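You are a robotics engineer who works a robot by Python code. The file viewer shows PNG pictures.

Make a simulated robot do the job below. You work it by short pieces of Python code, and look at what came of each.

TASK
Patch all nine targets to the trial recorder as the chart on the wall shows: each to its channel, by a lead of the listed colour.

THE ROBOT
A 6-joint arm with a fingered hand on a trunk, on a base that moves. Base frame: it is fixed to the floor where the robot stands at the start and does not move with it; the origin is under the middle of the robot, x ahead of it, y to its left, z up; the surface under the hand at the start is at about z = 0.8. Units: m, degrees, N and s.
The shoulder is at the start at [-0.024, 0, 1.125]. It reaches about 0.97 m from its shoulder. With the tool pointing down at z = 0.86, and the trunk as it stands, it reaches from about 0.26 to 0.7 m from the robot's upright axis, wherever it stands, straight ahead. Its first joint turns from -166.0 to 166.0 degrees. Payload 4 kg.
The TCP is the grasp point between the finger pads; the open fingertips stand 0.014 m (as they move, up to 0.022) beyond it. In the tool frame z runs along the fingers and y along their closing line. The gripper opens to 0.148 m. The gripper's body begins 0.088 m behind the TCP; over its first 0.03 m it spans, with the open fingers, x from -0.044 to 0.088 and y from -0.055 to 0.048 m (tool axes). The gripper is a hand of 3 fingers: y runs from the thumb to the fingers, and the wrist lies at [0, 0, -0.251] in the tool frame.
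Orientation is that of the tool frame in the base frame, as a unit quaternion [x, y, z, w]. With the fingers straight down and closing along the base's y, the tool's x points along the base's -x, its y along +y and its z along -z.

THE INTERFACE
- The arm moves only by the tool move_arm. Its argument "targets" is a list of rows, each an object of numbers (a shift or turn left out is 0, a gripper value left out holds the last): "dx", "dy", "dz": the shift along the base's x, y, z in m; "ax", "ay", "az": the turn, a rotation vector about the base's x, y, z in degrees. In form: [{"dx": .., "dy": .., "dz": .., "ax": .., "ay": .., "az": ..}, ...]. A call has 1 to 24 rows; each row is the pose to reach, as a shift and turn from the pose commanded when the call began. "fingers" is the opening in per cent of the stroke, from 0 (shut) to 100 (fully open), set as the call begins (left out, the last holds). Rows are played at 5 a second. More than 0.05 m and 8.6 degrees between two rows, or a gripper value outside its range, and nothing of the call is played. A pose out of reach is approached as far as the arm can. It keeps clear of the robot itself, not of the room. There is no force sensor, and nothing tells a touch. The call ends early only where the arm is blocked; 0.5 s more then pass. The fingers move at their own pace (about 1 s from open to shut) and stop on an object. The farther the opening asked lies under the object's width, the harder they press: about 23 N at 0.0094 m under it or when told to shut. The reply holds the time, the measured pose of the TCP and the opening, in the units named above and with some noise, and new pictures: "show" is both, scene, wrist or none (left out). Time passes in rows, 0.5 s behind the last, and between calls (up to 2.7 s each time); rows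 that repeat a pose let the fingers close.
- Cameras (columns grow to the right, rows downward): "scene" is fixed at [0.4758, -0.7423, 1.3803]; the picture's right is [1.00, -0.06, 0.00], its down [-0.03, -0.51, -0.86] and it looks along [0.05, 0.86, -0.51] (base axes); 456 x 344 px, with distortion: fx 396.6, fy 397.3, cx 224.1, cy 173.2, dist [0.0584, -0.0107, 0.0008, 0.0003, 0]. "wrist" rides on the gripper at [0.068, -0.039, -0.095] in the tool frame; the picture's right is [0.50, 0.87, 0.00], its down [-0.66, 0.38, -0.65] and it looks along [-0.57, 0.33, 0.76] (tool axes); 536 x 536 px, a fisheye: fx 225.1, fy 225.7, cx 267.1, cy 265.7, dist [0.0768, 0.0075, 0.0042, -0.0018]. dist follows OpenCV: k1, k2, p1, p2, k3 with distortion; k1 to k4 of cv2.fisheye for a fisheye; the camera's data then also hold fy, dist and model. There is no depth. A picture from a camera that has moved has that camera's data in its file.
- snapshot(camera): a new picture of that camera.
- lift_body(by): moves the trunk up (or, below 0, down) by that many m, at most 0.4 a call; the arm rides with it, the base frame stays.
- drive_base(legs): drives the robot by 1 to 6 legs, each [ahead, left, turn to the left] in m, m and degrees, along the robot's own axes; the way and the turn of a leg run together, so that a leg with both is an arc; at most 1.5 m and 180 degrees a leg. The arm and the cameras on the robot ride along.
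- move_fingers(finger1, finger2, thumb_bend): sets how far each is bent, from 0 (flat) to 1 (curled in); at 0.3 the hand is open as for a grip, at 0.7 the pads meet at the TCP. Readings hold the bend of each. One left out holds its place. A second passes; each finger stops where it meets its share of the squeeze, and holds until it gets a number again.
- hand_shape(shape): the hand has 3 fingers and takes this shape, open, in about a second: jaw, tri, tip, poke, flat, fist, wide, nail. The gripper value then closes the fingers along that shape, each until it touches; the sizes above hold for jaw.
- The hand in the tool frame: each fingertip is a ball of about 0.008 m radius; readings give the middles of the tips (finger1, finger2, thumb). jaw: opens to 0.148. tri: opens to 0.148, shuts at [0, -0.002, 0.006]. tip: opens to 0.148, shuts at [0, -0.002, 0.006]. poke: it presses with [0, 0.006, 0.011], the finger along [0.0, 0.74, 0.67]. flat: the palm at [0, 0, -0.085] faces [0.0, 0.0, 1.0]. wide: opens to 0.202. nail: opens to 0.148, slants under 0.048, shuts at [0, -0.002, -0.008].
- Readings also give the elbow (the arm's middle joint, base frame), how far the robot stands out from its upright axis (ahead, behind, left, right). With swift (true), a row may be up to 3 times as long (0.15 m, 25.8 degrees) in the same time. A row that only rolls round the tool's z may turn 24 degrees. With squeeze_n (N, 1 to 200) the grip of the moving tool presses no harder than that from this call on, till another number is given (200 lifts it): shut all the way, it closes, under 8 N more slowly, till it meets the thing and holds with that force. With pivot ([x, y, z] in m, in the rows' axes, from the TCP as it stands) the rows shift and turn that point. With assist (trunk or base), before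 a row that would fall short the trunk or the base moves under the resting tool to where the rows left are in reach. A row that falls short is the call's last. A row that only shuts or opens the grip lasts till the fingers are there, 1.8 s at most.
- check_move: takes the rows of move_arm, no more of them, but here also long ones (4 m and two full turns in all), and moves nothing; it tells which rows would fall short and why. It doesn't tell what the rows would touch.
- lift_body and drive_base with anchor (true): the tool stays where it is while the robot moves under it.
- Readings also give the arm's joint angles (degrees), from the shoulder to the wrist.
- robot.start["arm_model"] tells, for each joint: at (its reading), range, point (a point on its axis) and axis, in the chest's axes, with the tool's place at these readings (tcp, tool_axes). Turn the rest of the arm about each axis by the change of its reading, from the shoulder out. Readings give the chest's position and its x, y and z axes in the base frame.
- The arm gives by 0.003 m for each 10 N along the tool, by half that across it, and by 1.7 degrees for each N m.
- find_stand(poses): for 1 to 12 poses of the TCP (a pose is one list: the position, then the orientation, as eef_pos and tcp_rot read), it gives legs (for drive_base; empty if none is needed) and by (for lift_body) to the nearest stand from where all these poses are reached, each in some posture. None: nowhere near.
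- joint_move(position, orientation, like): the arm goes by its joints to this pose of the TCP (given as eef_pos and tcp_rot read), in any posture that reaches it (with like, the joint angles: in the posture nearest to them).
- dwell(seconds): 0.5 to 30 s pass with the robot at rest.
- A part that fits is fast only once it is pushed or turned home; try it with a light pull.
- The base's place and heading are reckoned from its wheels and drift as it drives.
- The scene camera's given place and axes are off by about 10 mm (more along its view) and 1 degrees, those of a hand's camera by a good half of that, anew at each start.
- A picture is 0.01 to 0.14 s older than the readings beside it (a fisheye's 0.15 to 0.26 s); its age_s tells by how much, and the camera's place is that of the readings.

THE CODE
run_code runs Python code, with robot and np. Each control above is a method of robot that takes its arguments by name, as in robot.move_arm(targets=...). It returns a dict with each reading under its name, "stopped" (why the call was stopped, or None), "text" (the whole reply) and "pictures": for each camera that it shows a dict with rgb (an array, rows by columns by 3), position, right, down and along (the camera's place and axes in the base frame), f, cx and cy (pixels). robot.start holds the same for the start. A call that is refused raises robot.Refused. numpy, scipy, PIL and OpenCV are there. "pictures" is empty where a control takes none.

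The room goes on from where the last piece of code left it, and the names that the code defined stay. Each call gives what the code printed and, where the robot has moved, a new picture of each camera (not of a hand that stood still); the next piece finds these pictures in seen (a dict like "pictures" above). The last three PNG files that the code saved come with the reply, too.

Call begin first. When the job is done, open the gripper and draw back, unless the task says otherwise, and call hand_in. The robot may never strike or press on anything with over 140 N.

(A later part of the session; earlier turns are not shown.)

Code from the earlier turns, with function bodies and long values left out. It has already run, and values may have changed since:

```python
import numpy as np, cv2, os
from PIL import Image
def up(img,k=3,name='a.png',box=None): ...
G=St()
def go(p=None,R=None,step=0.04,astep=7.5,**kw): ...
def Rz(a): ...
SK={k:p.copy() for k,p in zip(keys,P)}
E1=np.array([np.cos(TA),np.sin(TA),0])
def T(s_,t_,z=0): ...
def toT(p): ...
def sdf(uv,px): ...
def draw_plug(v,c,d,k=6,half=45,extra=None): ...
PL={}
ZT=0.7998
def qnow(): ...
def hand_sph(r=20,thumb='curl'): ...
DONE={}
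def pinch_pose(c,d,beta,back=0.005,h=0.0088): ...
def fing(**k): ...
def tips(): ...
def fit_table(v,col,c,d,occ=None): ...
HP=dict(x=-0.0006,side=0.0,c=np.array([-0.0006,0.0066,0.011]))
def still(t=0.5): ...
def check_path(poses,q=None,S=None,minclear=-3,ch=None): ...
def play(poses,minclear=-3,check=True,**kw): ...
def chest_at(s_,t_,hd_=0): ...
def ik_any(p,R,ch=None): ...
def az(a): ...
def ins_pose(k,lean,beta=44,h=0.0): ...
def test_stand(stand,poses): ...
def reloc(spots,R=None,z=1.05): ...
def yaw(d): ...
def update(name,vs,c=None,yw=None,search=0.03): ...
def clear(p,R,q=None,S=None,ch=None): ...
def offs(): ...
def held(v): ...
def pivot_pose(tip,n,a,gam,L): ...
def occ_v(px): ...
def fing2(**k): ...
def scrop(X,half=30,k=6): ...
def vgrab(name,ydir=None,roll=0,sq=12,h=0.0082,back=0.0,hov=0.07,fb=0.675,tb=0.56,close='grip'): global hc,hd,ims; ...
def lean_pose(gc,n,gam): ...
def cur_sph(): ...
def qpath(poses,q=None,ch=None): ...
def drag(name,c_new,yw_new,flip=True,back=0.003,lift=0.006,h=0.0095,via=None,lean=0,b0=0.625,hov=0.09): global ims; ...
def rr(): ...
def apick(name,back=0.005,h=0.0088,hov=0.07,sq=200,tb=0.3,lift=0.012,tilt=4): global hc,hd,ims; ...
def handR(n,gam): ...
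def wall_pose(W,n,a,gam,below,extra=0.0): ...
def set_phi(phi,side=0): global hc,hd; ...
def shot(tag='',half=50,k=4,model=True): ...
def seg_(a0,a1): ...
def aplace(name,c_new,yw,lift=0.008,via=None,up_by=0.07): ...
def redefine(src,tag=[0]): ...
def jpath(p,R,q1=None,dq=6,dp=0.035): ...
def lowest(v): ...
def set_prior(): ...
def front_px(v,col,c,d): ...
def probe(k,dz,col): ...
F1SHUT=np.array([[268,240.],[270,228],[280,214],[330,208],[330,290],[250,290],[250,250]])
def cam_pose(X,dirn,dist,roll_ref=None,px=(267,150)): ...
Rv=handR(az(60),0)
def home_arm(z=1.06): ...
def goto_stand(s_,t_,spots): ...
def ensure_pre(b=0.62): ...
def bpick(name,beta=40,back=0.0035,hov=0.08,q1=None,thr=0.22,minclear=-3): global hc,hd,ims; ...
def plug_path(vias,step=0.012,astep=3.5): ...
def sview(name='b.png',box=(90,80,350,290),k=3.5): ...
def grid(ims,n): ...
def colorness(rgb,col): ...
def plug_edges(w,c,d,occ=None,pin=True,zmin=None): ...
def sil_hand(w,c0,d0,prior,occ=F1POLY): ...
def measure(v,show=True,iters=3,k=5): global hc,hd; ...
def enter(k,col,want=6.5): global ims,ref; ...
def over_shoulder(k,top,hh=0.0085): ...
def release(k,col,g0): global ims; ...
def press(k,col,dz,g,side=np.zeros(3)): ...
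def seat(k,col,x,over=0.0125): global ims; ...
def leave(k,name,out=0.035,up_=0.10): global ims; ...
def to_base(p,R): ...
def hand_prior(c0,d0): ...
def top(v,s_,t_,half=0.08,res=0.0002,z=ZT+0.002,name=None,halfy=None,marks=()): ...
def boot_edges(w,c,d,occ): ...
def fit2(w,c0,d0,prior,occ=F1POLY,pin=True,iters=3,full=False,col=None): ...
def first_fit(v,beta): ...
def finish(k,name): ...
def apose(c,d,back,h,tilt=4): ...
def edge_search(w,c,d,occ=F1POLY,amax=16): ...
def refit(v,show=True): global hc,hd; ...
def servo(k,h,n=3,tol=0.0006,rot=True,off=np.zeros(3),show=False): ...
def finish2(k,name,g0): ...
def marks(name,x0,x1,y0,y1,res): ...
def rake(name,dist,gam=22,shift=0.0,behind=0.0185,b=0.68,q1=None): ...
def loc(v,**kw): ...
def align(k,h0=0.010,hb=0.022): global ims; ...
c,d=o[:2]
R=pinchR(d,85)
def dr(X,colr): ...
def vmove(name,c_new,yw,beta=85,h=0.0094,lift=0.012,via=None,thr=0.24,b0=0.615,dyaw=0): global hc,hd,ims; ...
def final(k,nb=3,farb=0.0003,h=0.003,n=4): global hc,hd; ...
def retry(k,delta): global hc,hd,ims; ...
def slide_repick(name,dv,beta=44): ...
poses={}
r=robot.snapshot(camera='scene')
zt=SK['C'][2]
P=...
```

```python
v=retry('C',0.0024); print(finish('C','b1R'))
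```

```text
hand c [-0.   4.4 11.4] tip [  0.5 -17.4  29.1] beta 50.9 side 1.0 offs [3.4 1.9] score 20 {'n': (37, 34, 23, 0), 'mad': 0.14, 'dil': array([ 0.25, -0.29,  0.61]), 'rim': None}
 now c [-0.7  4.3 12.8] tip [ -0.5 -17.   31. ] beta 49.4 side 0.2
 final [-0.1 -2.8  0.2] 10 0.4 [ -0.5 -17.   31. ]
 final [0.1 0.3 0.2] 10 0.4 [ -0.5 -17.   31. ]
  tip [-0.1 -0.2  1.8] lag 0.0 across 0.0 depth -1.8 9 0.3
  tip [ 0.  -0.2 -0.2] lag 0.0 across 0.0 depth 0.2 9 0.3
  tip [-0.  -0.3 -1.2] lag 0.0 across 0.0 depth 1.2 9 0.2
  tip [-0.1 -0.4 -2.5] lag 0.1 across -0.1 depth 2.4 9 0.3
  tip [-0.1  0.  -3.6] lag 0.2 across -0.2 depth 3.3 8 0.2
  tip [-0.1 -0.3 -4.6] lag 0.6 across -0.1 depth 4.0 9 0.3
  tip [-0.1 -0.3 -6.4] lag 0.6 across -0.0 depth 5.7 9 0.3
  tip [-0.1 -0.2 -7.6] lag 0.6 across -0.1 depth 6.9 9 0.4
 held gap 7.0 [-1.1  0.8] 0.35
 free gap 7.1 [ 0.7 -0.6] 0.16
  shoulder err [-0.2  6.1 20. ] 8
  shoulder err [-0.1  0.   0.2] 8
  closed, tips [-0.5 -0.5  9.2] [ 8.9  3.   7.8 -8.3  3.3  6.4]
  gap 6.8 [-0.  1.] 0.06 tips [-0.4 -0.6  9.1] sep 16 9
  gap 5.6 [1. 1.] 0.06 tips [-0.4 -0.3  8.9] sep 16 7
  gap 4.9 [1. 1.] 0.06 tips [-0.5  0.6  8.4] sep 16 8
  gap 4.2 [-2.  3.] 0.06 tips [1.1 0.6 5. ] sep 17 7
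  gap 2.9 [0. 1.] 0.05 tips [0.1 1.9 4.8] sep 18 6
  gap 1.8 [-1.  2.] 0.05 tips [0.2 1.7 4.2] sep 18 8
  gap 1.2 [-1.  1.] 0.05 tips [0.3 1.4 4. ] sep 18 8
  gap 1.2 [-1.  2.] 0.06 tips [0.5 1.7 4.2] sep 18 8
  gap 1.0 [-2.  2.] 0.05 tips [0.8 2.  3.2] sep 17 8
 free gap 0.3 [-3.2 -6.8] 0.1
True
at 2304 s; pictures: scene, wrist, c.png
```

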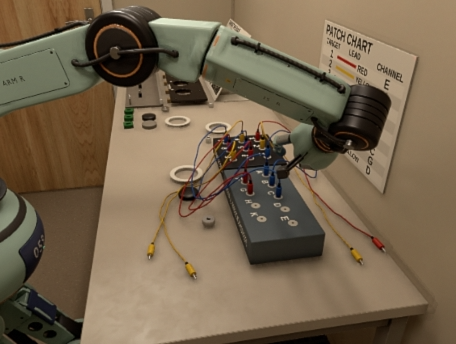

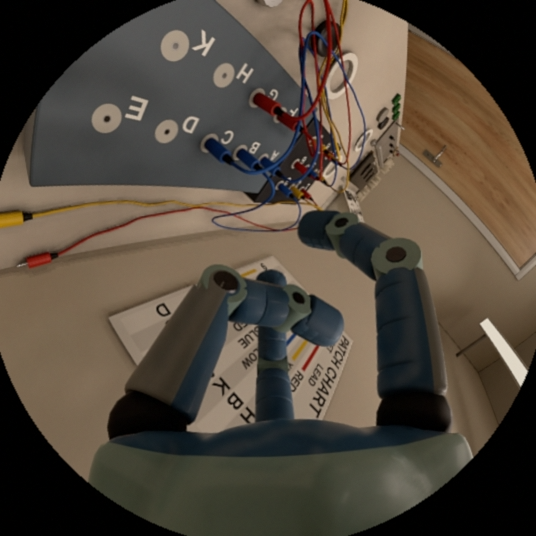

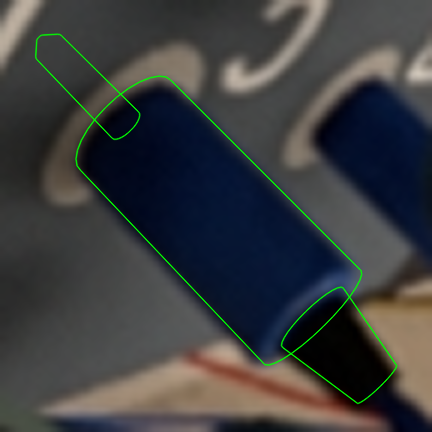

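```python
D0=dict(DONE)
def tst(extra,items,stand):
    DONE.update({k:'x' for k in extra})
    try:
        ch=chest_at(*stand)
        for k,l,b in items:
            p,R=ins_pose(k,az(l),b,-0.016); q,e=ik_any(p,R,ch); cl=clear(p,R,q,None,ch); cl.pop('rec',None); print('  ',extra,k,l,b,np.round(q),'e%.3f'%e,cl)
    finally:
        DONE.clear(); DONE.update(D0)
for st in [(0.055,-0.06),(0.115,-0.04)]:
    print(st); tst('HK',[('D',l,48) for l in (-95,-85,-75,-65)],st); tst('HKD',[('E',l,48) for l in (-95,-85,-75)],st); tst('',[('H',-95,48),('H',-105,48)],st); tst('H',[('K',-95,48)],st)
```

```text
(0.055, -0.06)
   HK D -95 48 [  20.   61.   61.   50.   76. -130.] e0.000 {'PK': (7, 4), 'PH': (31, 5), 'PC': (37, 9)}
   HK D -85 48 [  19.   68.   46.   45.   86. -129.] e0.000 {'PK': (8, 4), 'PC': (37, 19), 'PH': (37, 8)}
   HK D -75 48 [  18.   79.   22.   41.  101. -126.] e0.000 {'PK': (13, 4), 'PC': (34, 19), 'PH': (39, 9)}
   HK D -65 48 [  16.   80.   19.   36.  107. -132.] e0.027 {'PK': (19, 4), 'PC': (31, 19), 'PH': (41, 9)}
   HKD E -95 48 [  24.   65.   52.   48.   81. -129.] e0.000 {'PK': (31, 5), 'PD': (37, 9), 'PH': (73, 9)}
   HKD E -85 48 [  23.   74.   34.   44.   93. -128.] e0.000 {'PK': (37, 8), 'PD': (37, 19), 'table': (75, 24)}
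   HKD E -75 48 [  22.   80.   20.   40.  104. -129.] e0.017 {'PD': (34, 19), 'PK': (39, 9), 'table': (75, 24)}
    H -95 48 [  20.   52.   82.   54.   68. -140.] e0.000 {'PG': (37, 9), 'PC': (37, 18), 'table': (75, 24)}
    H -105 48 [  20.   48.   91.   62.   61. -141.] e0.000 {'PG': (34, 9), 'PC': (39, 19), 'table': (75, 24)}
   H K -95 48 [  24.   55.   76.   51.   72. -139.] e0.000 {'PH': (37, 9), 'table': (75, 24), 'PC': (75, 19)}
(0.115, -0.04)
   HK D -95 48 [  24.   54.   77.   51.   72. -139.] e0.000 {'PK': (7, 4), 'PH': (31, 5), 'PC': (37, 9)}
   HK D -85 48 [  23.   59.   67.   45.   80. -139.] e0.000 {'PK': (8, 4), 'PC': (37, 19), 'PH': (37, 8)}
   HK D -75 48 [  21.   63.   56.   39.   88. -140.] e0.000 {'PK': (13, 4), 'PC': (34, 19), 'PH': (39, 9)}
   HK D -65 48 [  19.   69.   43.   34.   98. -142.] e0.000 {'PK': (19, 4), 'PC': (31, 19), 'PH': (41, 9)}
   HKD E -95 48 [  28.   58.   69.   48.   77. -138.] e0.000 {'PK': (31, 5), 'PD': (37, 9), 'PH': (73, 9)}
   HKD E -85 48 [  27.   63.   59.   42.   85. -139.] e0.000 {'PK': (37, 8), 'PD': (37, 19), 'table': (75, 24)}
   HKD E -75 48 [  25.   68.   46.   37.   95. -140.] e0.000 {'PD': (34, 19), 'PK': (39, 9), 'table': (75, 24)}
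    H -95 48 [  24.   47.   94.   54.   66. -148.] e0.000 {'PG': (37, 9), 'PC': (37, 18), 'table': (75, 24)}
    H -105 48 [  25.   44.  102.   63.   60. -149.] e0.000 {'PG': (34, 9), 'PC': (39, 19), 'table': (75, 24)}
   H K -95 48 [  29.   50.   89.   50.   70. -147.] e0.000 {'PH': (37, 9), 'table': (75, 24), 'PC': (75, 19)}
at 2304 s; pictures: none, as the robot has not moved
```

```python
go(G.p+G.lean*0.10+[0,0,-0.01]); v=loc(still()); print(len(v['loc']),v['locres'])
update('y3R',[v],search=0.04); update('r3R',[v],search=0.04)
top(v,0.77,-0.17,0.12,0.0003,name='t.png')
poses={}
for n in ['y1R','y2R']: poses[n]=pinch_pose(*PL[n],44,0.0035)
c,d=PL['y3R']; poses['y3R']=pinch_pose(c,Rz(6)@d,44,0.0035)
c,d=PL['r3R']; poses['r3R']=pinch_pose(c-E1*0.035,Rz(6)@d,44,0.0035)
R=handR(E1,-22); poses['rake']=(np.r_[(c+E1*0.0185)[:2],ZT+0.0092]-R@np.array([0,0.006,0.006]),R)
for k,l in [('H',-95),('K',-95),('D',-70),('E',-85)]: poses[k+str(l)]=ins_pose(k,az(l),48,-0.016)
for st in [(0.115,0.04),(0.115,-0.04)]:
    print(st); test_stand(st,poses)
```

```text
Traceback (most recent call last):
  File "code188", line 1, in <module>
    go(G.p+G.lean*0.10+[0,0,-0.01]); v=loc(still()); print(len(v['loc']),v['locres'])
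    ~~^^^^^^^^^^^^^^^^^^^^^^^^^^^^^
  File "code3", line 37, in go
    return play(rows_to([(p,R)],step,astep),**kw)
  File "code40", line 35, in play
    if check: check_path(poses,minclear=minclear)
              ~~~~~~~~~~^^^^^^^^^^^^^^^^^^^^^^^^^
  File "code40", line 26, in check_path
    if e>0.0015: raise PlanError('unreachable row %d/%d q=%s e=%.3f'%(i,len(poses),np.round(q1),e))
                 ^^^^^^^^^^^^^^^^^^^^^^^^^^^^^^^^^^^^^^^^^^^^^^^^^^^^^^^^^^^^^^^^^^^^^^^^^^^^^^^^^^
PlanError: unreachable row 2/3 q=[  27.   72.   19.   47.  109. -119.] e=0.019
at 2304 s; pictures: none, as the robot has not moved
```

```python
v=loc(still()); print(len(v['loc']),v['locres'])
update('y3R',[v],search=0.04); update('r3R',[v],search=0.04)
top(v,0.77,-0.17,0.12,0.0003,name='t.png')
poses={}
for n in ['y1R','y2R']: poses[n]=pinch_pose(*PL[n],44,0.0035)
c,d=PL['y3R']; poses['y3R']=pinch_pose(c,Rz(6)@d,44,0.0035)
c,d=PL['r3R']; poses['r3R']=pinch_pose(c-E1*0.035,Rz(6)@d,44,0.0035)
R=handR(E1,-22); poses['rake']=(np.r_[(c+E1*0.0185)[:2],ZT+0.0092]-R@np.array([0,0.006,0.006]),R)
for k,l in [('H',-95),('K',-95),('D',-70),('E',-85)]: poses[k+str(l)]=ins_pose(k,az(l),48,-0.016)
for st in [(0.115,0.04),(0.115,-0.04)]:
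    print(st); test_stand(st,poses)
```

```text
10 0.10869531012332345
y3R not seen
r3R not seen
(0.115, 0.04)
   y1R [ -6.  42. 139. -84.  45.  12.]  y1R (3, 19)
   y2R [   9.   43.  139. -123.   49.   11.]  y2R (3, 9)
   y3R [  6.  71.  47. -56.  56. -70.]  y3R (2, 19)
   r3R [  7.  77.  35. -52.  61. -76.]  y3R (-8, 9)
   rake [ 22.  77.  26.  14.  50. -28.]  wall (7, 29)
   H-95 [  31.   51.   85.   48.   73. -147.]  rec (7, 9)
   K-95 [  35.   55.   77.   45.   78. -146.]  rec (7, 9)
   D-70 [  26.   77.   28.   35.  105. -139.]  rec (7, 9)
   E-85 [  33.   72.   38.   40.   97. -136.]  rec (7, 9)
(0.115, -0.04)
   y1R [-20.  43. 136. -67.  46.   8.]  y1R (3, 19)
   y2R [  -6.   42.  139. -108.   49.   12.]  y2R (3, 9)
   y3R [ -0.  70.  50. -55.  60. -65.]  y3R (2, 19)
   r3R [  1.  75.  39. -52.  64. -70.]  y3R (-8, 9)
   rake [ 16.  68.  46.  12.  39. -24.]  wall (7, 29)
   H-95 [  24.   47.   94.   54.   66. -148.]  rec (7, 9)
   K-95 [  29.   50.   89.   50.   70. -147.]  rec (7, 9)
   D-70 [  20.   66.   50.   37.   93. -141.]  rec (7, 9)
   E-85 [  27.   63.   59.   42.   85. -139.]  rec (7, 9)
at 2304 s; pictures: scene, wrist, t.png
```

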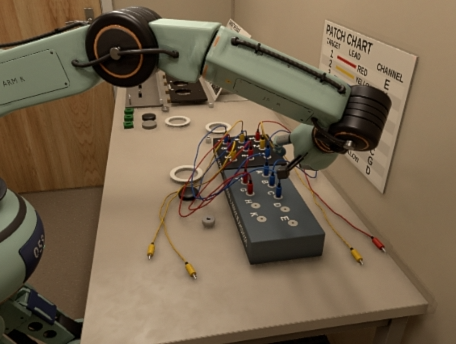

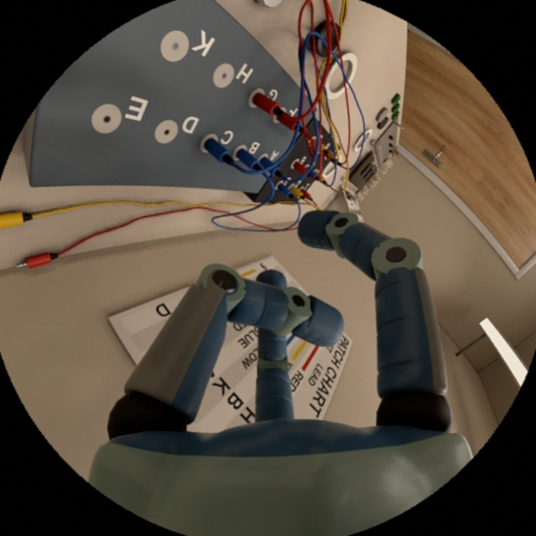

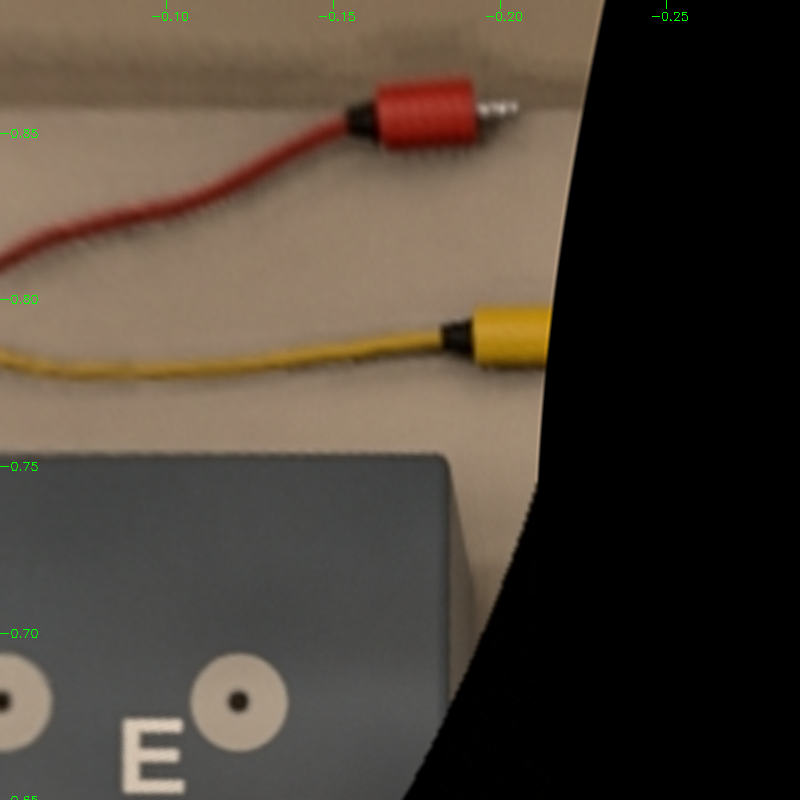

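```python
go(G.p+[0,0,0.03]-E1*0.05)
r=goto_stand(0.115,-0.04,[(0.48,-0.05),(0.52,0.05)])
print(r if not isinstance(r,list) else len(r))
```

```text
drove None [ 0.1119 -0.0394 -0.0001] -0.10529843062331623 [0.0667, -0.0375, 1.1317]
too few marks
loc f [-0.  -1.6 -0.2] [-0.  0. -0.] 0.0
too few marks
W [-4.9  3.5 -0.1] 0.21
{'position': array([0.4346, 0.0994, 1.1449]), 'right': array([-0.1175,  0.993 ,  0.0085]), 'down': array([0.754 , 0.0836, 0.6516]), 'along': array([ 0.6463,  0.0831, -0.7586]), 'f': 225.1, 'cx': 267.1, 'cy': 265.7, 'fy': 225.7, 'dist': array([ 0.0768,  0.0075,  0.0042, -0.0018]), 'model': 'fisheye', 'age_s': 0.162, 'rgb': array([[[0, 0, 0],
        [1, 1, 1],
        [1, 1, 1],
        ...,
        [0, 0, 0],
        [1, 1, 1],
        [0, 0, 0]],

       [[0, 0, 0],
        [1, 1, 1],
        [0, 1, 1],
        ...,
        [1, 1, 1],
        [0, 1, 1],
        [0, 0, 0]],

       [[0, 0, 1],
        [1, 1, 2],
        [0, 0, 0],
        ...,
        [0, 0, 0],
        [0, 0, 0],
        [0, 0, 0]],

       ...,

       [[0, 1, 1],
        [0, 0, 0],
        [0, 0, 0],
        ...,
        [0, 0, 0],
        [0, 0, 0],
        [0, 0, 0]],

       [[1, 0, 0],
        [0, 0, 0],
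        [0, 0, 0],
        ...,
        [0, 0, 0],
        [0, 0, 0],
        [0, 0, 1]],

       [[0, 0, 0],
        [1, 1, 1],
        [1, 1, 2],
        ...,
        [0, 1, 0],
        [0, 1, 1],
        [0, 0, 1]]], shape=(536, 536, 3), dtype=uint8), 'fixed': True, 'Rt': array([[-0.9182,  0.3962, -0.002 ],
       [ 0.3962,  0.9182, -0.0012],
       [ 0.0013, -0.0019, -1.    ]]), 'tcp': array([0.5108, 0.112 , 1.0491]), 'cp': array([0.5102, 0.1122, 1.05  ]), 'cR': array([[-0.9199,  0.3922, -0.    ],
       [ 0.3922,  0.9199,  0.    ],
       [-0.    , -0.    , -1.    ]]), 'tips': array([[ 0.0215,  0.0122,  0.0067],
       [-0.0218,  0.0118,  0.0053],
       [-0.0004,  0.028 , -0.0378]]), 'loc': ['f'], 'locres': np.float64(5.579160790603055e-05), 'dx': array([-0.    , -0.0016, -0.0002, -0.    ,  0.    , -0.    ]), 't0': array([0.4346, 0.1011, 1.1451])}
at 2313 s; pictures: scene, wrist
```

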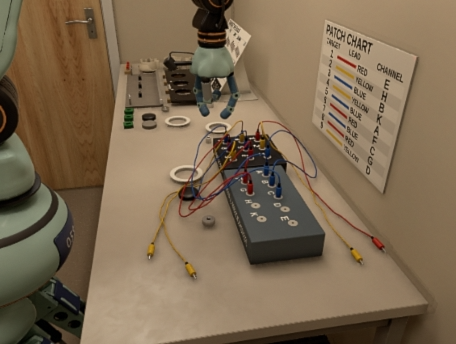

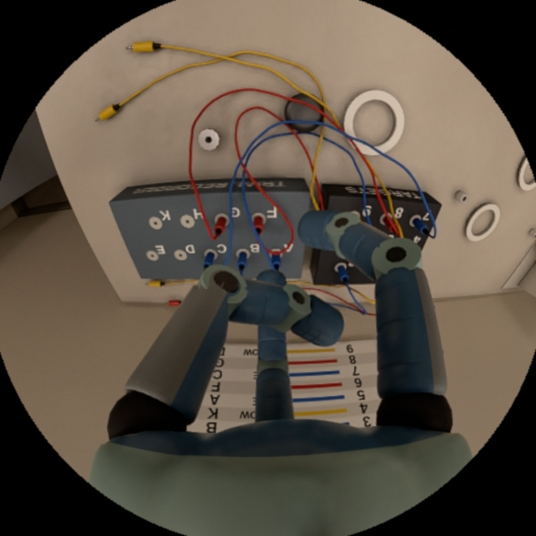

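```python
v=reloc([(0.54,-0.07),(0.58,-0.06)],Rv,z=1.03)
go(T(0.72,-0.12,1.0)); v=loc(still(),verbose=True)
update('y3R',[v],search=0.04); update('r3R',[v],search=0.04)
top(v,0.79,-0.17,0.10,0.00025,z=ZT+0.003,name='t.png')
```

```text
loc KkHhgfDd [-1.  -2.2 -0.3] [ 0.29 -0.03  0.06] 0.11
loc KkHhgfEeDd [-1.1 -2.  -1.1] [ 0.13 -0.06 -0.16] 0.11
W [-6.2  2.1 -0.6] 0.19
loc KkHhEeDdcba [0.4 0.  0.4] [-0.19 -0.01 -0.14] 0.34
y3R [ 0.8046 -0.11  ] st [ 0.7856 -0.206 ] -81.7 0.13
r3R [ 0.866  -0.0748] st [ 0.8507 -0.1785] -78.4 0.1
at 2317 s; pictures: scene, wrist, t.png
```

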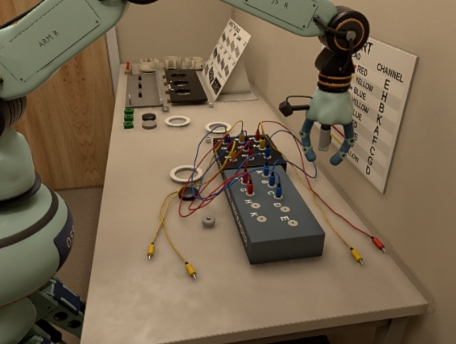

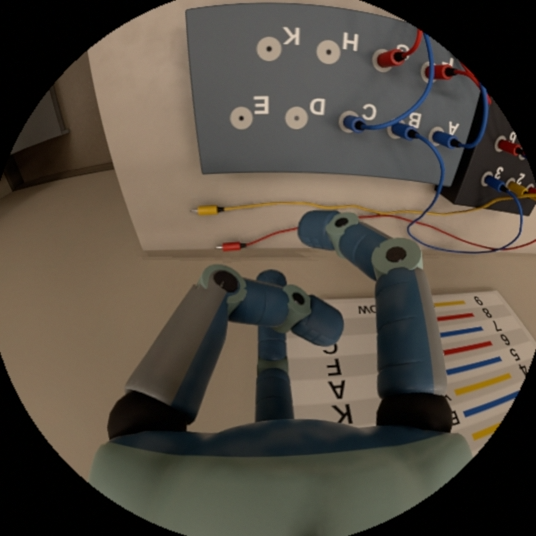

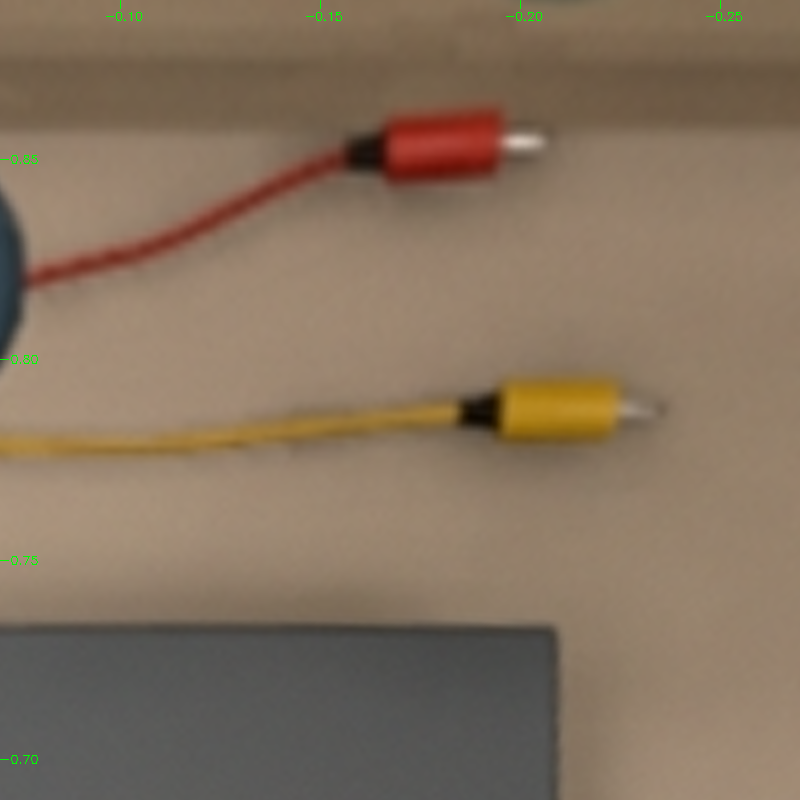

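```python
name='r3R'; c,d=PL[name]; G.cur=name; m=np.array([0,0.006,0.006])
ensure_pre(0.68); print(np.round(tips()*1e3,1)); S=cur_sph()
for gam in (22,28,33,38):
    R=handR(E1,-gam); p=np.r_[(c+E1*0.0125)[:2],ZT+0.0105]-R@m; q,e=ik_any(p,R); print(gam,np.round(q),round(e,4),clear(p,R,q,S))
print(np.round(qnow()))
```

```text
[[ 11.    6.1   6.3]
 [-10.9   6.    6. ]
 [ -0.2  27.4 -39. ]]
22 [ 11.  67.  46.   9.  38. -17.] 0.0 {'wall': (-4, 29), 'table': (21, 17), 'y3R': (35, 24), 'rec': (46, 43)}
28 [ 12.  64.  56.  16.  26. -24.] 0.0 {'wall': (1, 9), 'table': (20, 17), 'y3R': (30, 24), 'rec': (34, 43)}
33 [ 12.  62.  63.  27.  17. -35.] 0.0 {'wall': (1, 9), 'table': (20, 17), 'rec': (25, 43), 'y3R': (26, 24)}
38 [ 12.  61.  68.  55.  11. -63.] 0.0 {'wall': (1, 9), 'rec': (18, 43), 'table': (19, 24), 'y3R': (20, 23)}
[  7.  41.  64.   1.  68. -67.]
at 2318 s; pictures: scene, wrist
```

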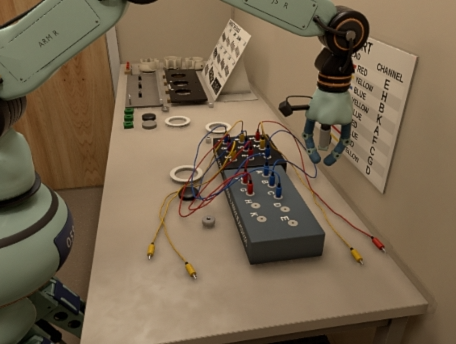

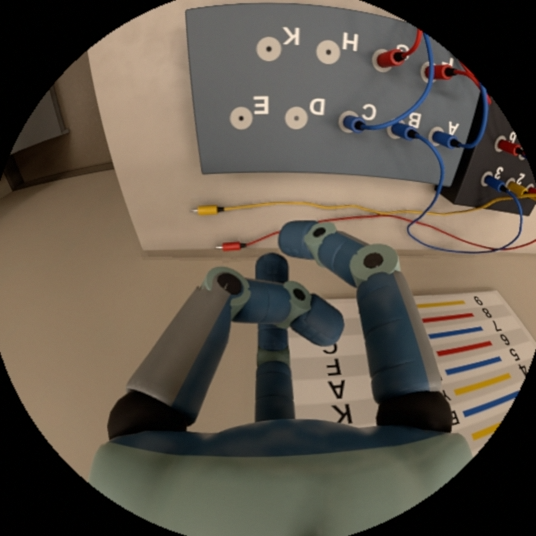

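```python
fing(finger1=0.695,finger2=0.695); print(np.round(tips()*1e3,1)); m=tips()[:2].mean(0)
R=handR(E1,-28); p=np.r_[(c+E1*0.0125)[:2],ZT+0.0105]-R@m
play(jpath(p+[0,0,0.11]-E1*0.03,R)); go(p+[0,0,0.03]-E1*0.008,R,step=0.02); v=still(); v2=still()
o=fit_table(v2,'r',c,d,lambda px:sdf(F1SHUT,px)<1); print(' refit',np.round(toT(o[0]),4),np.round(o[2:],2),'tcp err',np.round(toT(v2['tcp']-G.p)*1e3,1))
up(draw_plug(v2,*o[:2],k=6,half=70),1,'a.png')
```

```text
[[ 10.2   5.    5.7]
 [ -9.1   5.2   6.1]
 [  0.3  28.3 -41.1]]
 refit [ 0.8497 -0.1775  0.8063] [0.11 0.07] tcp err [0.3 0.3 0.7]
at 2324 s; pictures: scene, wrist, a.png
```

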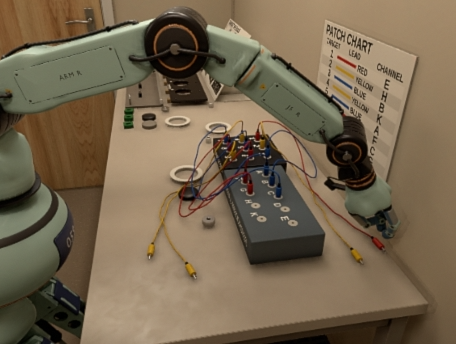

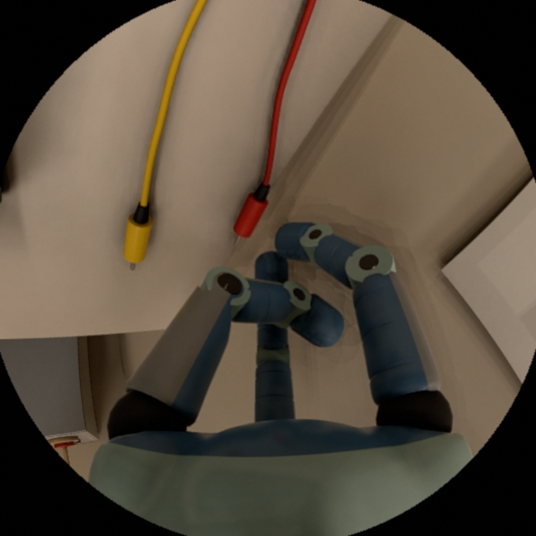

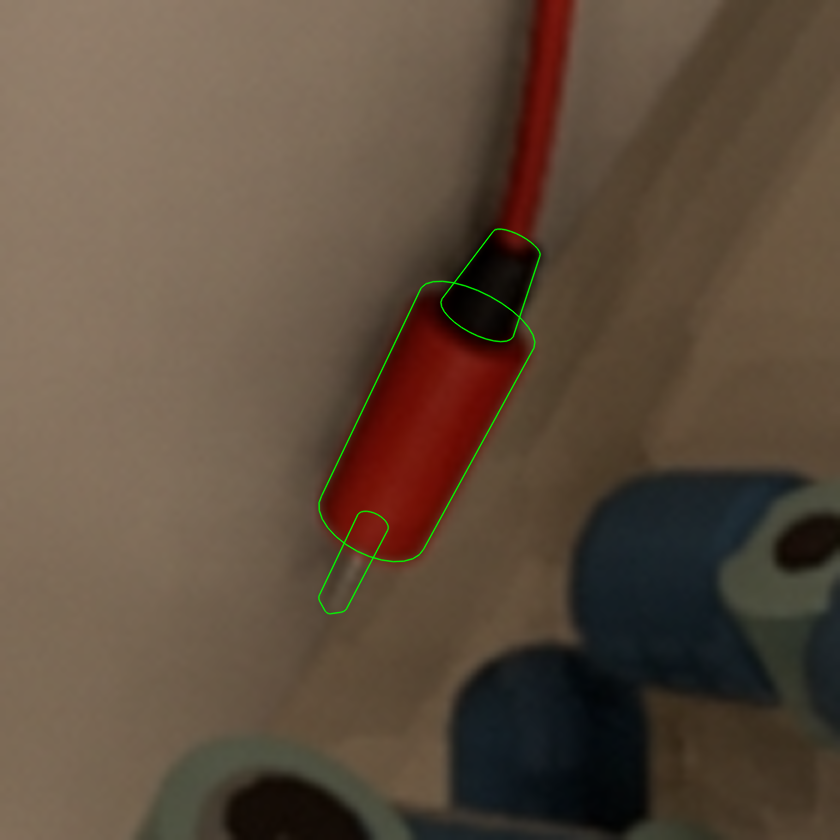

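```python
c,d=o[:2]; err=v2['tcp']-G.p; ims=[]
def tipto(b_,z_,step=0.004):
    go(np.r_[(c+E1*b_)[:2],ZT+z_]-R@m-err,R,step=step,minclear=-4); v=still(); ims.append(draw_plug(v,c,d,k=3,half=55)); print(np.round(toT(v['tcp']+v['Rt']@tips()[:2].mean(0))*1e3,1),np.round(tips()[:2].ravel()*1e3,1)); return v
v=tipto(0.0125,0.026); v=tipto(0.0125,0.018); v=tipto(0.0095,0.0115,0.003); v=tipto(0.000,0.0100,0.003); v=tipto(-0.012,0.0100,0.003)
up(grid(ims,3),1,'a.png')
```

```text
[ 860.9 -177.4  824.8] [10.2  5.   5.7 -9.1  5.2  6.1]
[ 861.8 -177.4  817.3] [10.2  5.   5.7 -9.1  5.2  6.1]
[ 858.8 -177.1  811.1] [10.2  5.   5.7 -8.6  5.7  6.7]
[ 849.3 -176.5  810. ] [10.2  5.   5.7 -8.6  5.7  6.7]
[ 837.4 -177.5  809.4] [10.2  5.   5.7 -8.6  5.7  6.7]
at 2333 s; pictures: scene, wrist, a.png
```

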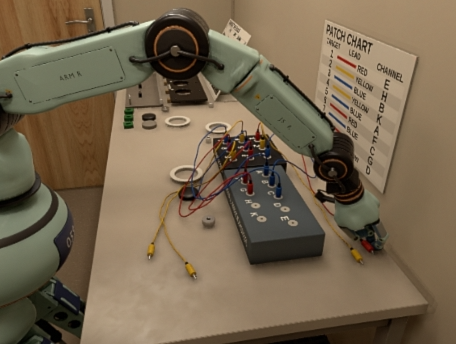

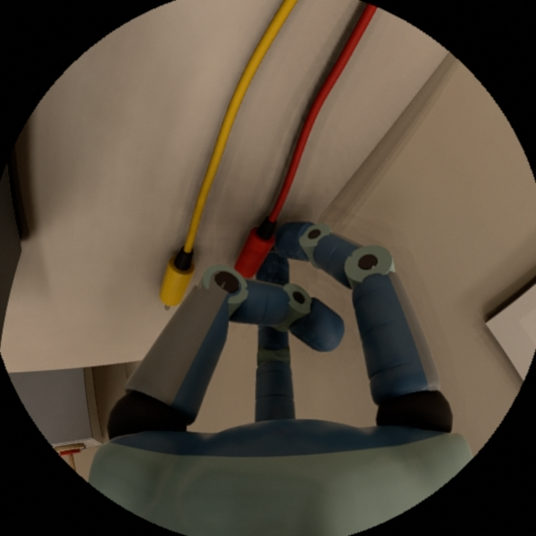

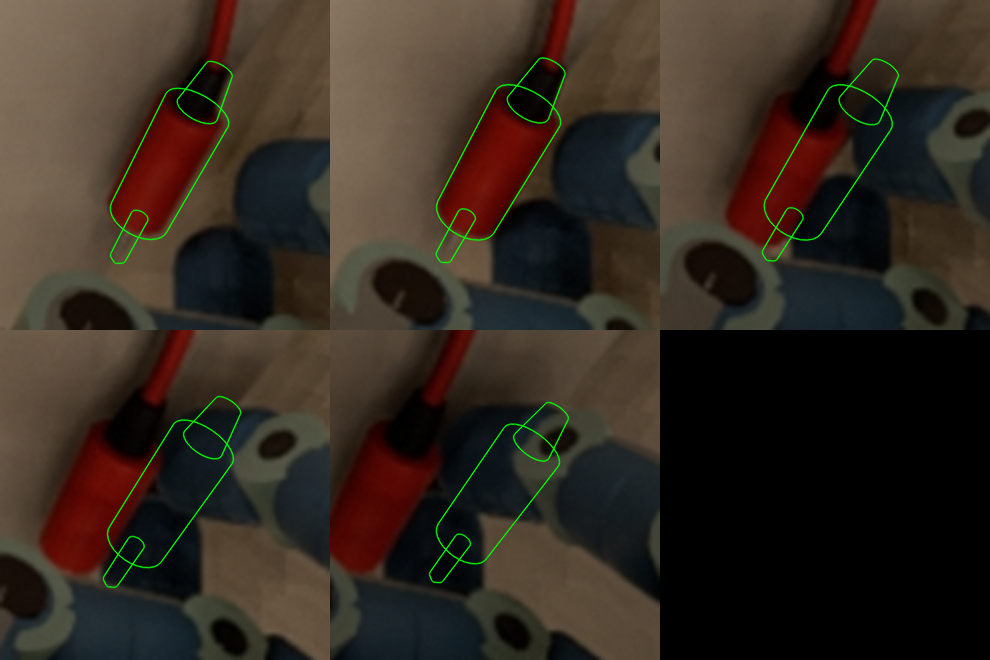

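```python
c1=c-E1*0.0265; ims=[]
for b_ in (-0.008,-0.002):
    go(np.r_[(c+E1*b_)[:2],ZT+0.0100]-R@m-err,R,step=0.002,minclear=-4); v=still(2)
    o=fit_table(v,'r',c1,d,lambda px:sdf(F1SHUT,px)<1); c1=o[0]; print(np.round(toT(o[0]),4),round(yaw(o[1]),1),np.round(o[2:],2)); ims.append(draw_plug(v,*o[:2],k=4,half=50))
up(grid(ims,2),1,'a.png')
```

```text
[ 0.8208 -0.179   0.8063] -74.6 [ 0.24 -0.25]
[ 0.8223 -0.1815  0.8063] -75.4 [ 0.29 -0.04]
at 2338 s; pictures: scene, wrist, a.png
```

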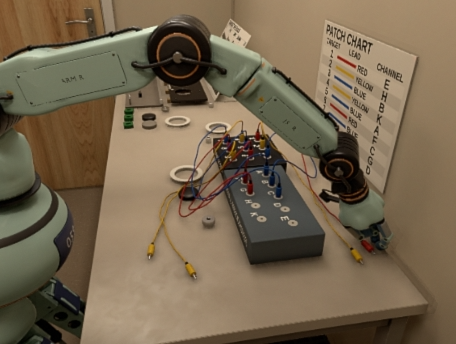

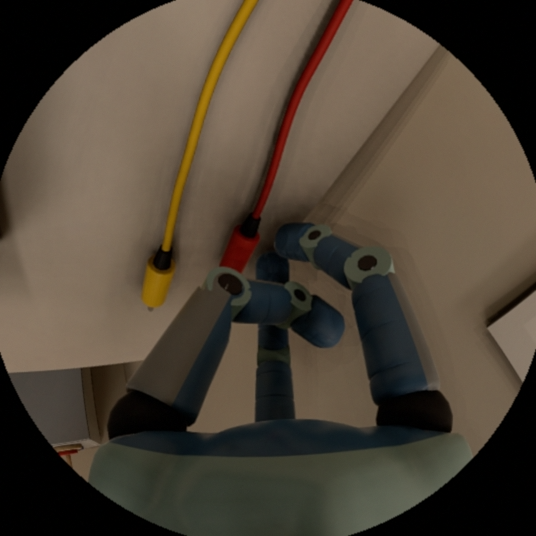

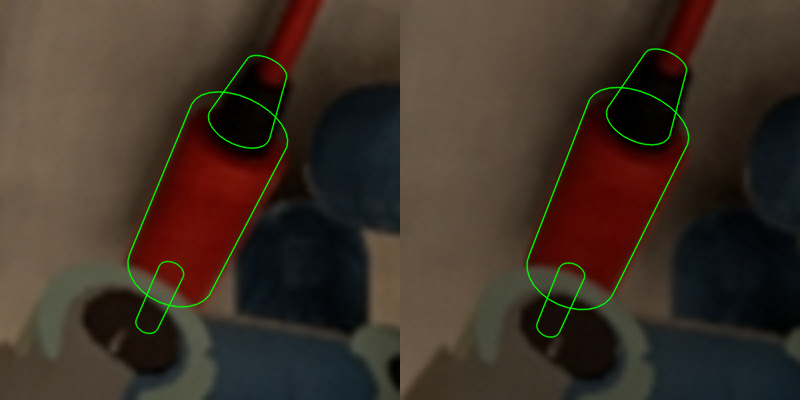

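```python
PL['r3R']=(c1,d); go(G.p+[0,0,0.03],step=0.008); v=still(2); update('r3R',[v]); go(G.p+[0,0,0.06]-E1*0.03); v=still(2); update('r3R',[v]); update('y3R',[v])
G.cur='y3R'; c,d=PL['y3R']
for dy in (0,6,-6):
    p,R=pinch_pose(c,Rz(dy)@d,44,0.0035); q,e=ik_any(p,R); print(dy,np.round(q),round(e,4),clear(p,R,q,hand_sph(20,'curl')))
```

```text
r3R [ 0.8386 -0.0799] st [ 0.8229 -0.1803] -76.6 0.11
r3R [ 0.8366 -0.0823] st [ 0.8207 -0.1823] -76.5 0.11
y3R [ 0.803  -0.1106] st [ 0.7838 -0.2065] -82.0 0.11
0 [ -1.  75.  38. -50.  70. -67.] 0.0 {'r3R': (-2, 16), 'table': (8, 7), 'rec': (14, 4), 'wall': (30, 40)}
6 [ -1.  70.  49. -54.  62. -65.] 0.0 {'r3R': (0, 16), 'table': (8, 7), 'rec': (10, 4), 'wall': (40, 14)}
-6 [ -1.  88.  10. -46.  83. -74.] 0.0007 {'r3R': (-2, 16), 'table': (8, 7), 'wall': (10, 40), 'rec': (19, 4)}
at 2345 s; pictures: scene, wrist
```

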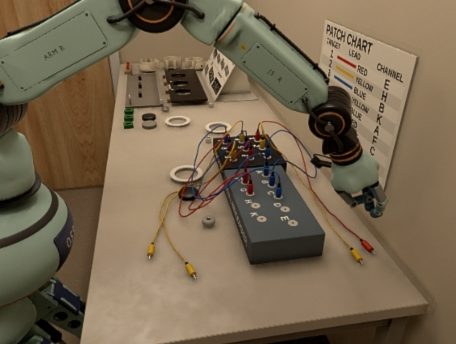

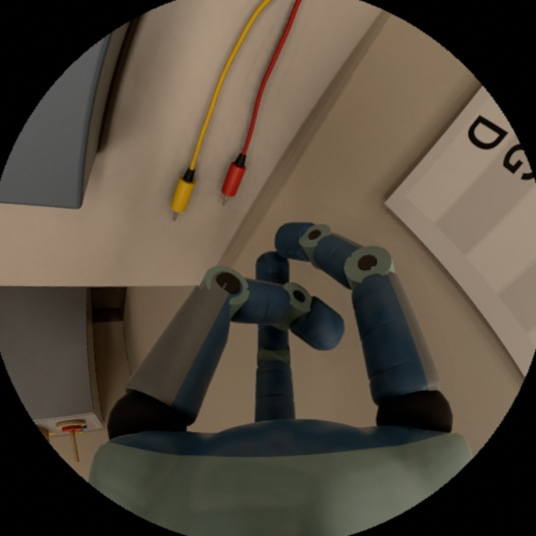

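```python
fing2(finger1=0.633,finger2=0.633); print(np.round(tips()*1e3,1)); S=cur_sph()
for be in (44,48,52):
  for dy in (3,8):
    p,R=pinch_pose(c,Rz(dy)@d,be,0.0035); q,e=ik_any(p,R); print(be,dy,np.round(q),round(e,4),clear(p,R,q,S))
print(np.round(toT(S[10:20,:3]@R.T+p),3),S[10:20,3])
```

```text
[[ 18.3  10.    6.1]
 [-18.7   9.7   5.8]
 [ -0.4  27.3 -41.3]]
44 3 [ -1.  73.  44. -52.  66. -66.] 0.0 {'r3R': (-2, 16), 'table': (7, 17), 'rec': (12, 4), 'wall': (36, 14)}
44 8 [ -1.  69.  52. -56.  60. -64.] 0.0 {'r3R': (0, 16), 'table': (7, 17), 'rec': (8, 4), 'wall': (41, 14)}
48 3 [ -0.  71.  45. -48.  64. -69.] 0.0 {'r3R': (0, 16), 'table': (9, 17), 'rec': (12, 4), 'wall': (36, 14)}
48 8 [ -0.  68.  52. -51.  58. -68.] 0.0 {'r3R': (1, 16), 'rec': (8, 4), 'table': (9, 17), 'wall': (41, 14)}
52 3 [  1.  70.  45. -44.  62. -72.] 0.0 {'r3R': (2, 16), 'table': (10, 17), 'rec': (12, 4), 'wall': (36, 14)}
52 8 [  1.  67.  52. -47.  56. -72.] 0.0 {'r3R': (3, 16), 'rec': (8, 4), 'table': (10, 17), 'wall': (40, 14)}
[[ 0.805 -0.13   0.879]
 [ 0.809 -0.137  0.867]
 [ 0.813 -0.144  0.855]
 [ 0.817 -0.15   0.843]
 [ 0.821 -0.157  0.832]
 [ 0.816 -0.165  0.827]
 [ 0.811 -0.174  0.823]
 [ 0.806 -0.183  0.819]
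 [ 0.804 -0.191  0.813]
 [ 0.801 -0.199  0.807]] [0.012  0.0118 0.0115 0.0112 0.011  0.0105 0.01   0.0095 0.0088 0.008 ]
at 2345 s; pictures: scene, wrist
```

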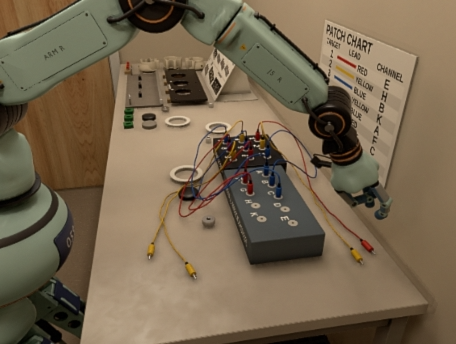

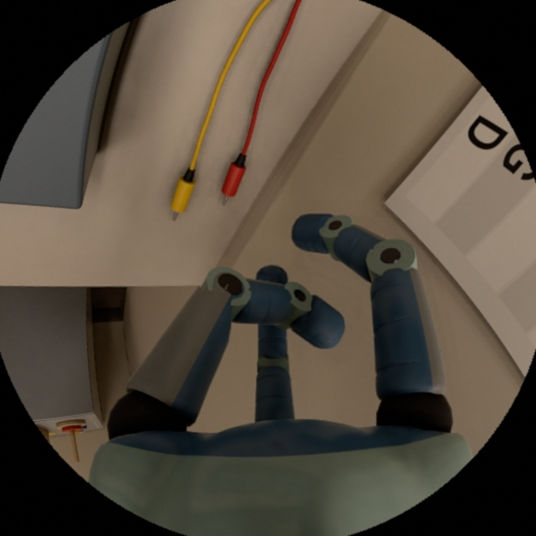

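```python
p,R=pinch_pose(c,Rz(7)@d,48,0.0035)
P=jpath(p+[0,0,0.09],R); print(check_path(P)); play(P)
v=bpick('y3R',48,hov=0,dyaw=7,b0=0.633); print(offs(),HP)
```

```text
(array([ -0.1289,  58.8087,  55.22  , -48.5551,  62.204 , -72.6852]), (23, 'rec', 4, 12))
 approach 3 [ 0.9 -0.7 -1.1] [ 0.12 -0.25]
 down 3.8:0.02 2.8:0.01 1.6:0.01 0.5:0.01 -0.4:3.70
 before closing x -0.1 [ 15.1   8.8   5.9 -15.8  10.6   5.3]
 closed c [ 1.2  5.2 10.3] tip [  4.  -15.4  29.1] beta 47.7 side 5.7 [ 12.7   6.8   6.8 -12.4   5.4   8.7] offs (np.float64(1.3), np.float64(2.5)) 0.13
 hand c [ 0.5  3.3 10.5] tip [  1.2 -17.9  28.8] beta 49.3 side 1.5 offs [2.4 2.5] score 23 {'n': (66, 33, 22, 0), 'mad': 0.34, 'dil': array([0.06, 0.1 , 0.68]), 'rim': None}
 tips [ 11.3   2.9   5.6 -13.3   4.3   8.7]
(np.float64(2.4), np.float64(2.5)) {'x': 0.0003, 'side': 1.5354747670914333, 'c': array([0.0005, 0.0033, 0.0105]), 'ss': 0.4, 'col': 'y', 'm': array([-0.001 ,  0.0036,  0.0072]), 'beta': None}
at 2368 s; pictures: scene, wrist, a.png
```

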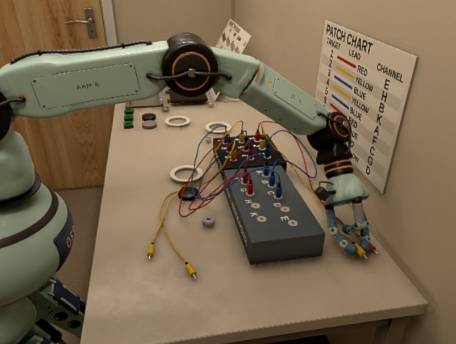

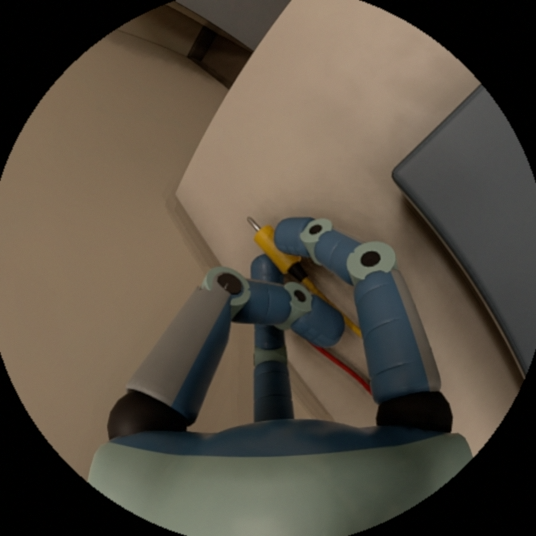

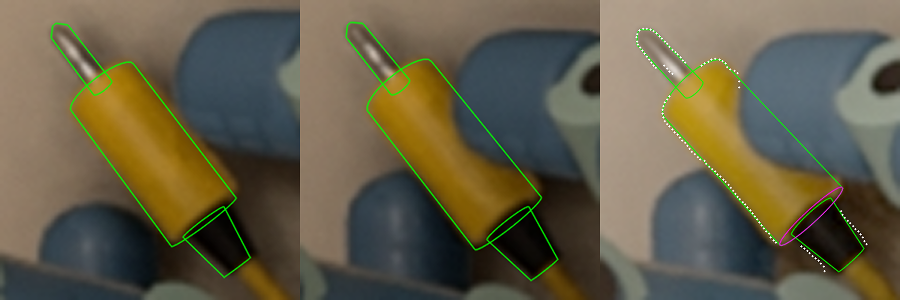

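```python
P=plug_path([(T(.785,-.21,ZT+.06),15,-85),(T(.765,-.17,ZT+.12),50,-85),(T(.70,-.125,ZT+.17),80,-88)]); print(len(P),check_path(P)); play(P); v=still(); print(np.round(tips()[:2].ravel()*1e3,1))
r=robot.snapshot(camera='scene'); Image.fromarray(r['pictures']['scene']['rgb'][90:300,130:420]).resize((1160,840),Image.BICUBIC).save('s.png')
```

```text
24 (array([  22.3321,   48.9883,   58.5144,   38.6751,   85.0083, -125.6214]), (16, 'rec', 4, 0))
[ 11.3   2.9   5.6 -13.3   4.3   8.7]
at 2374 s; pictures: scene, wrist, s.png
```

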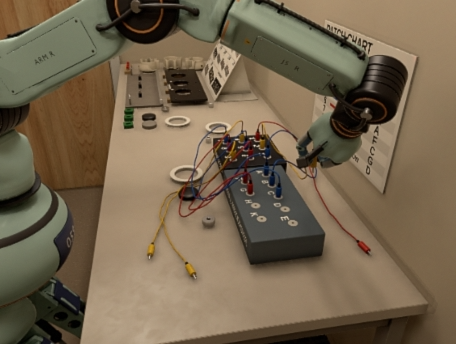

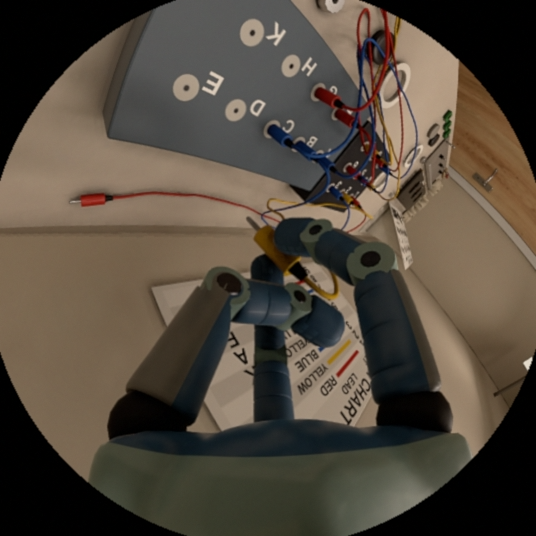

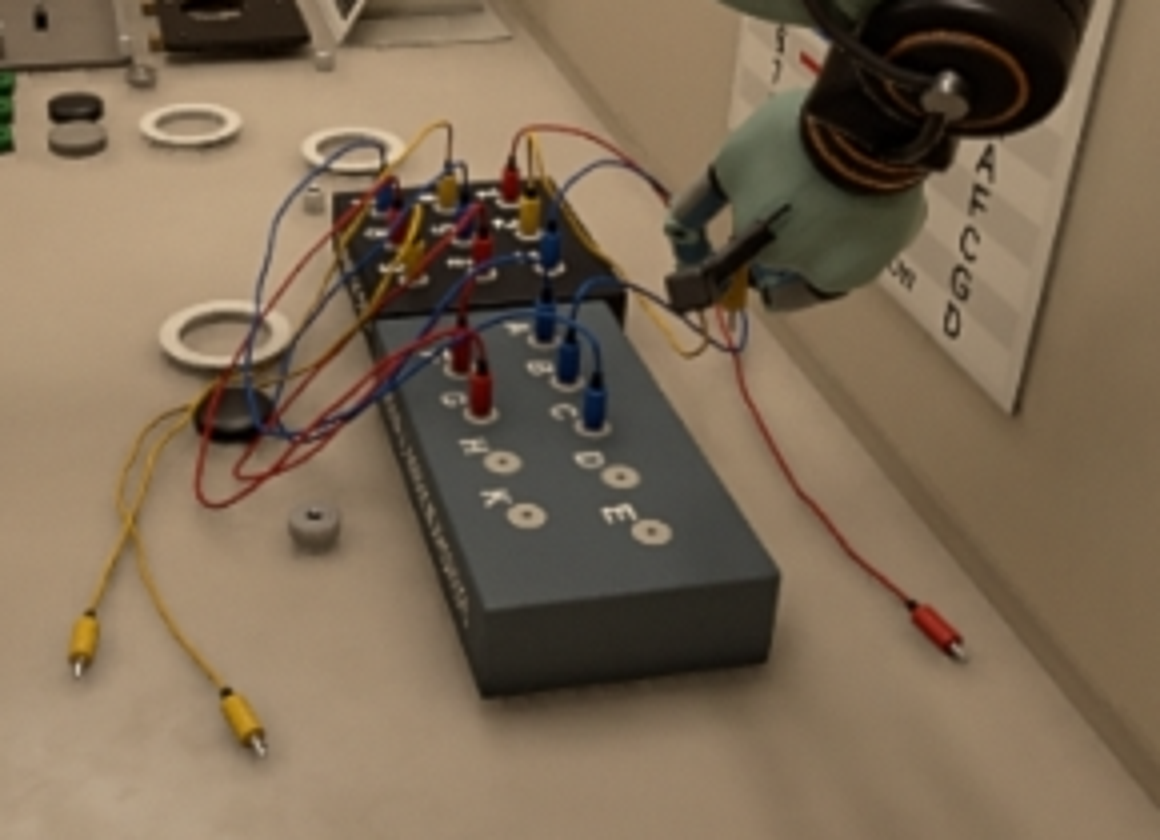

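```python
update('r3R',[loc(still())],search=0.04)
P=plug_path([(T(.63,-.105,zt+.075),90,-92),(T(.598,-.085,zt+.045),90,-95),(SK['H']+[0,0,.025],90,-95)]); print(len(P),check_path(P)); play(P); print(np.round(tips()[:2].ravel()*1e3,1))
v=align('H')
```

```text
r3R not seen
15 (array([  24.6879,   42.1568,   95.5897,   54.0696,   68.7763, -146.8193]), (43, 'PG', 9, 14))
[ 11.3   2.9   5.6 -13.3   4.3   8.7]
 hand c [ 0.4  3.6 10.8] tip [  1.2 -18.2  28.3] beta 51.1 side 1.6 offs [2.8 2.3] score 25 {'n': (37, 25, 26, 0), 'mad': 0.36, 'dil': array([-0.22, -0.38,  0.55]), 'rim': None}
 servo [-1.6 -1.  -4.1] tilt 1.8 11 0.2 tip [  1.2 -18.2  28.3] (36, 26, 25, 0) 0.44
 servo [-0.5  0.5  0.3] tilt 0.8 8 0.2 tip [  1.3 -18.5  28.5] (34, 35, 26, 0) 0.39
 bias 4 [1.4 0.1 1.8] [0. 0. 0.]
 servo [ -0.5   0.4 -11.6] tilt 0.8 9 0.2 tip [  1.3 -18.6  28.6] (33, 35, 26, 0) 0.34
 servo [0.2 0.3 0.1] tilt 0.5 7 0.2 tip [  1.5 -18.4  28.4] (33, 35, 26, 0) 0.38
 final [ 0.3  0.5 -7.1] 7 0.2 [  1.5 -18.3  28.4]
 final [ 0.3 -0.8  0.6] 7 0.2 [  1.3 -18.3  28.8]
 final [ 0.3  0.2 -0.3] 7 0.2 [  1.3 -18.4  28.9]
at 2396 s; pictures: scene, wrist, a.png
```

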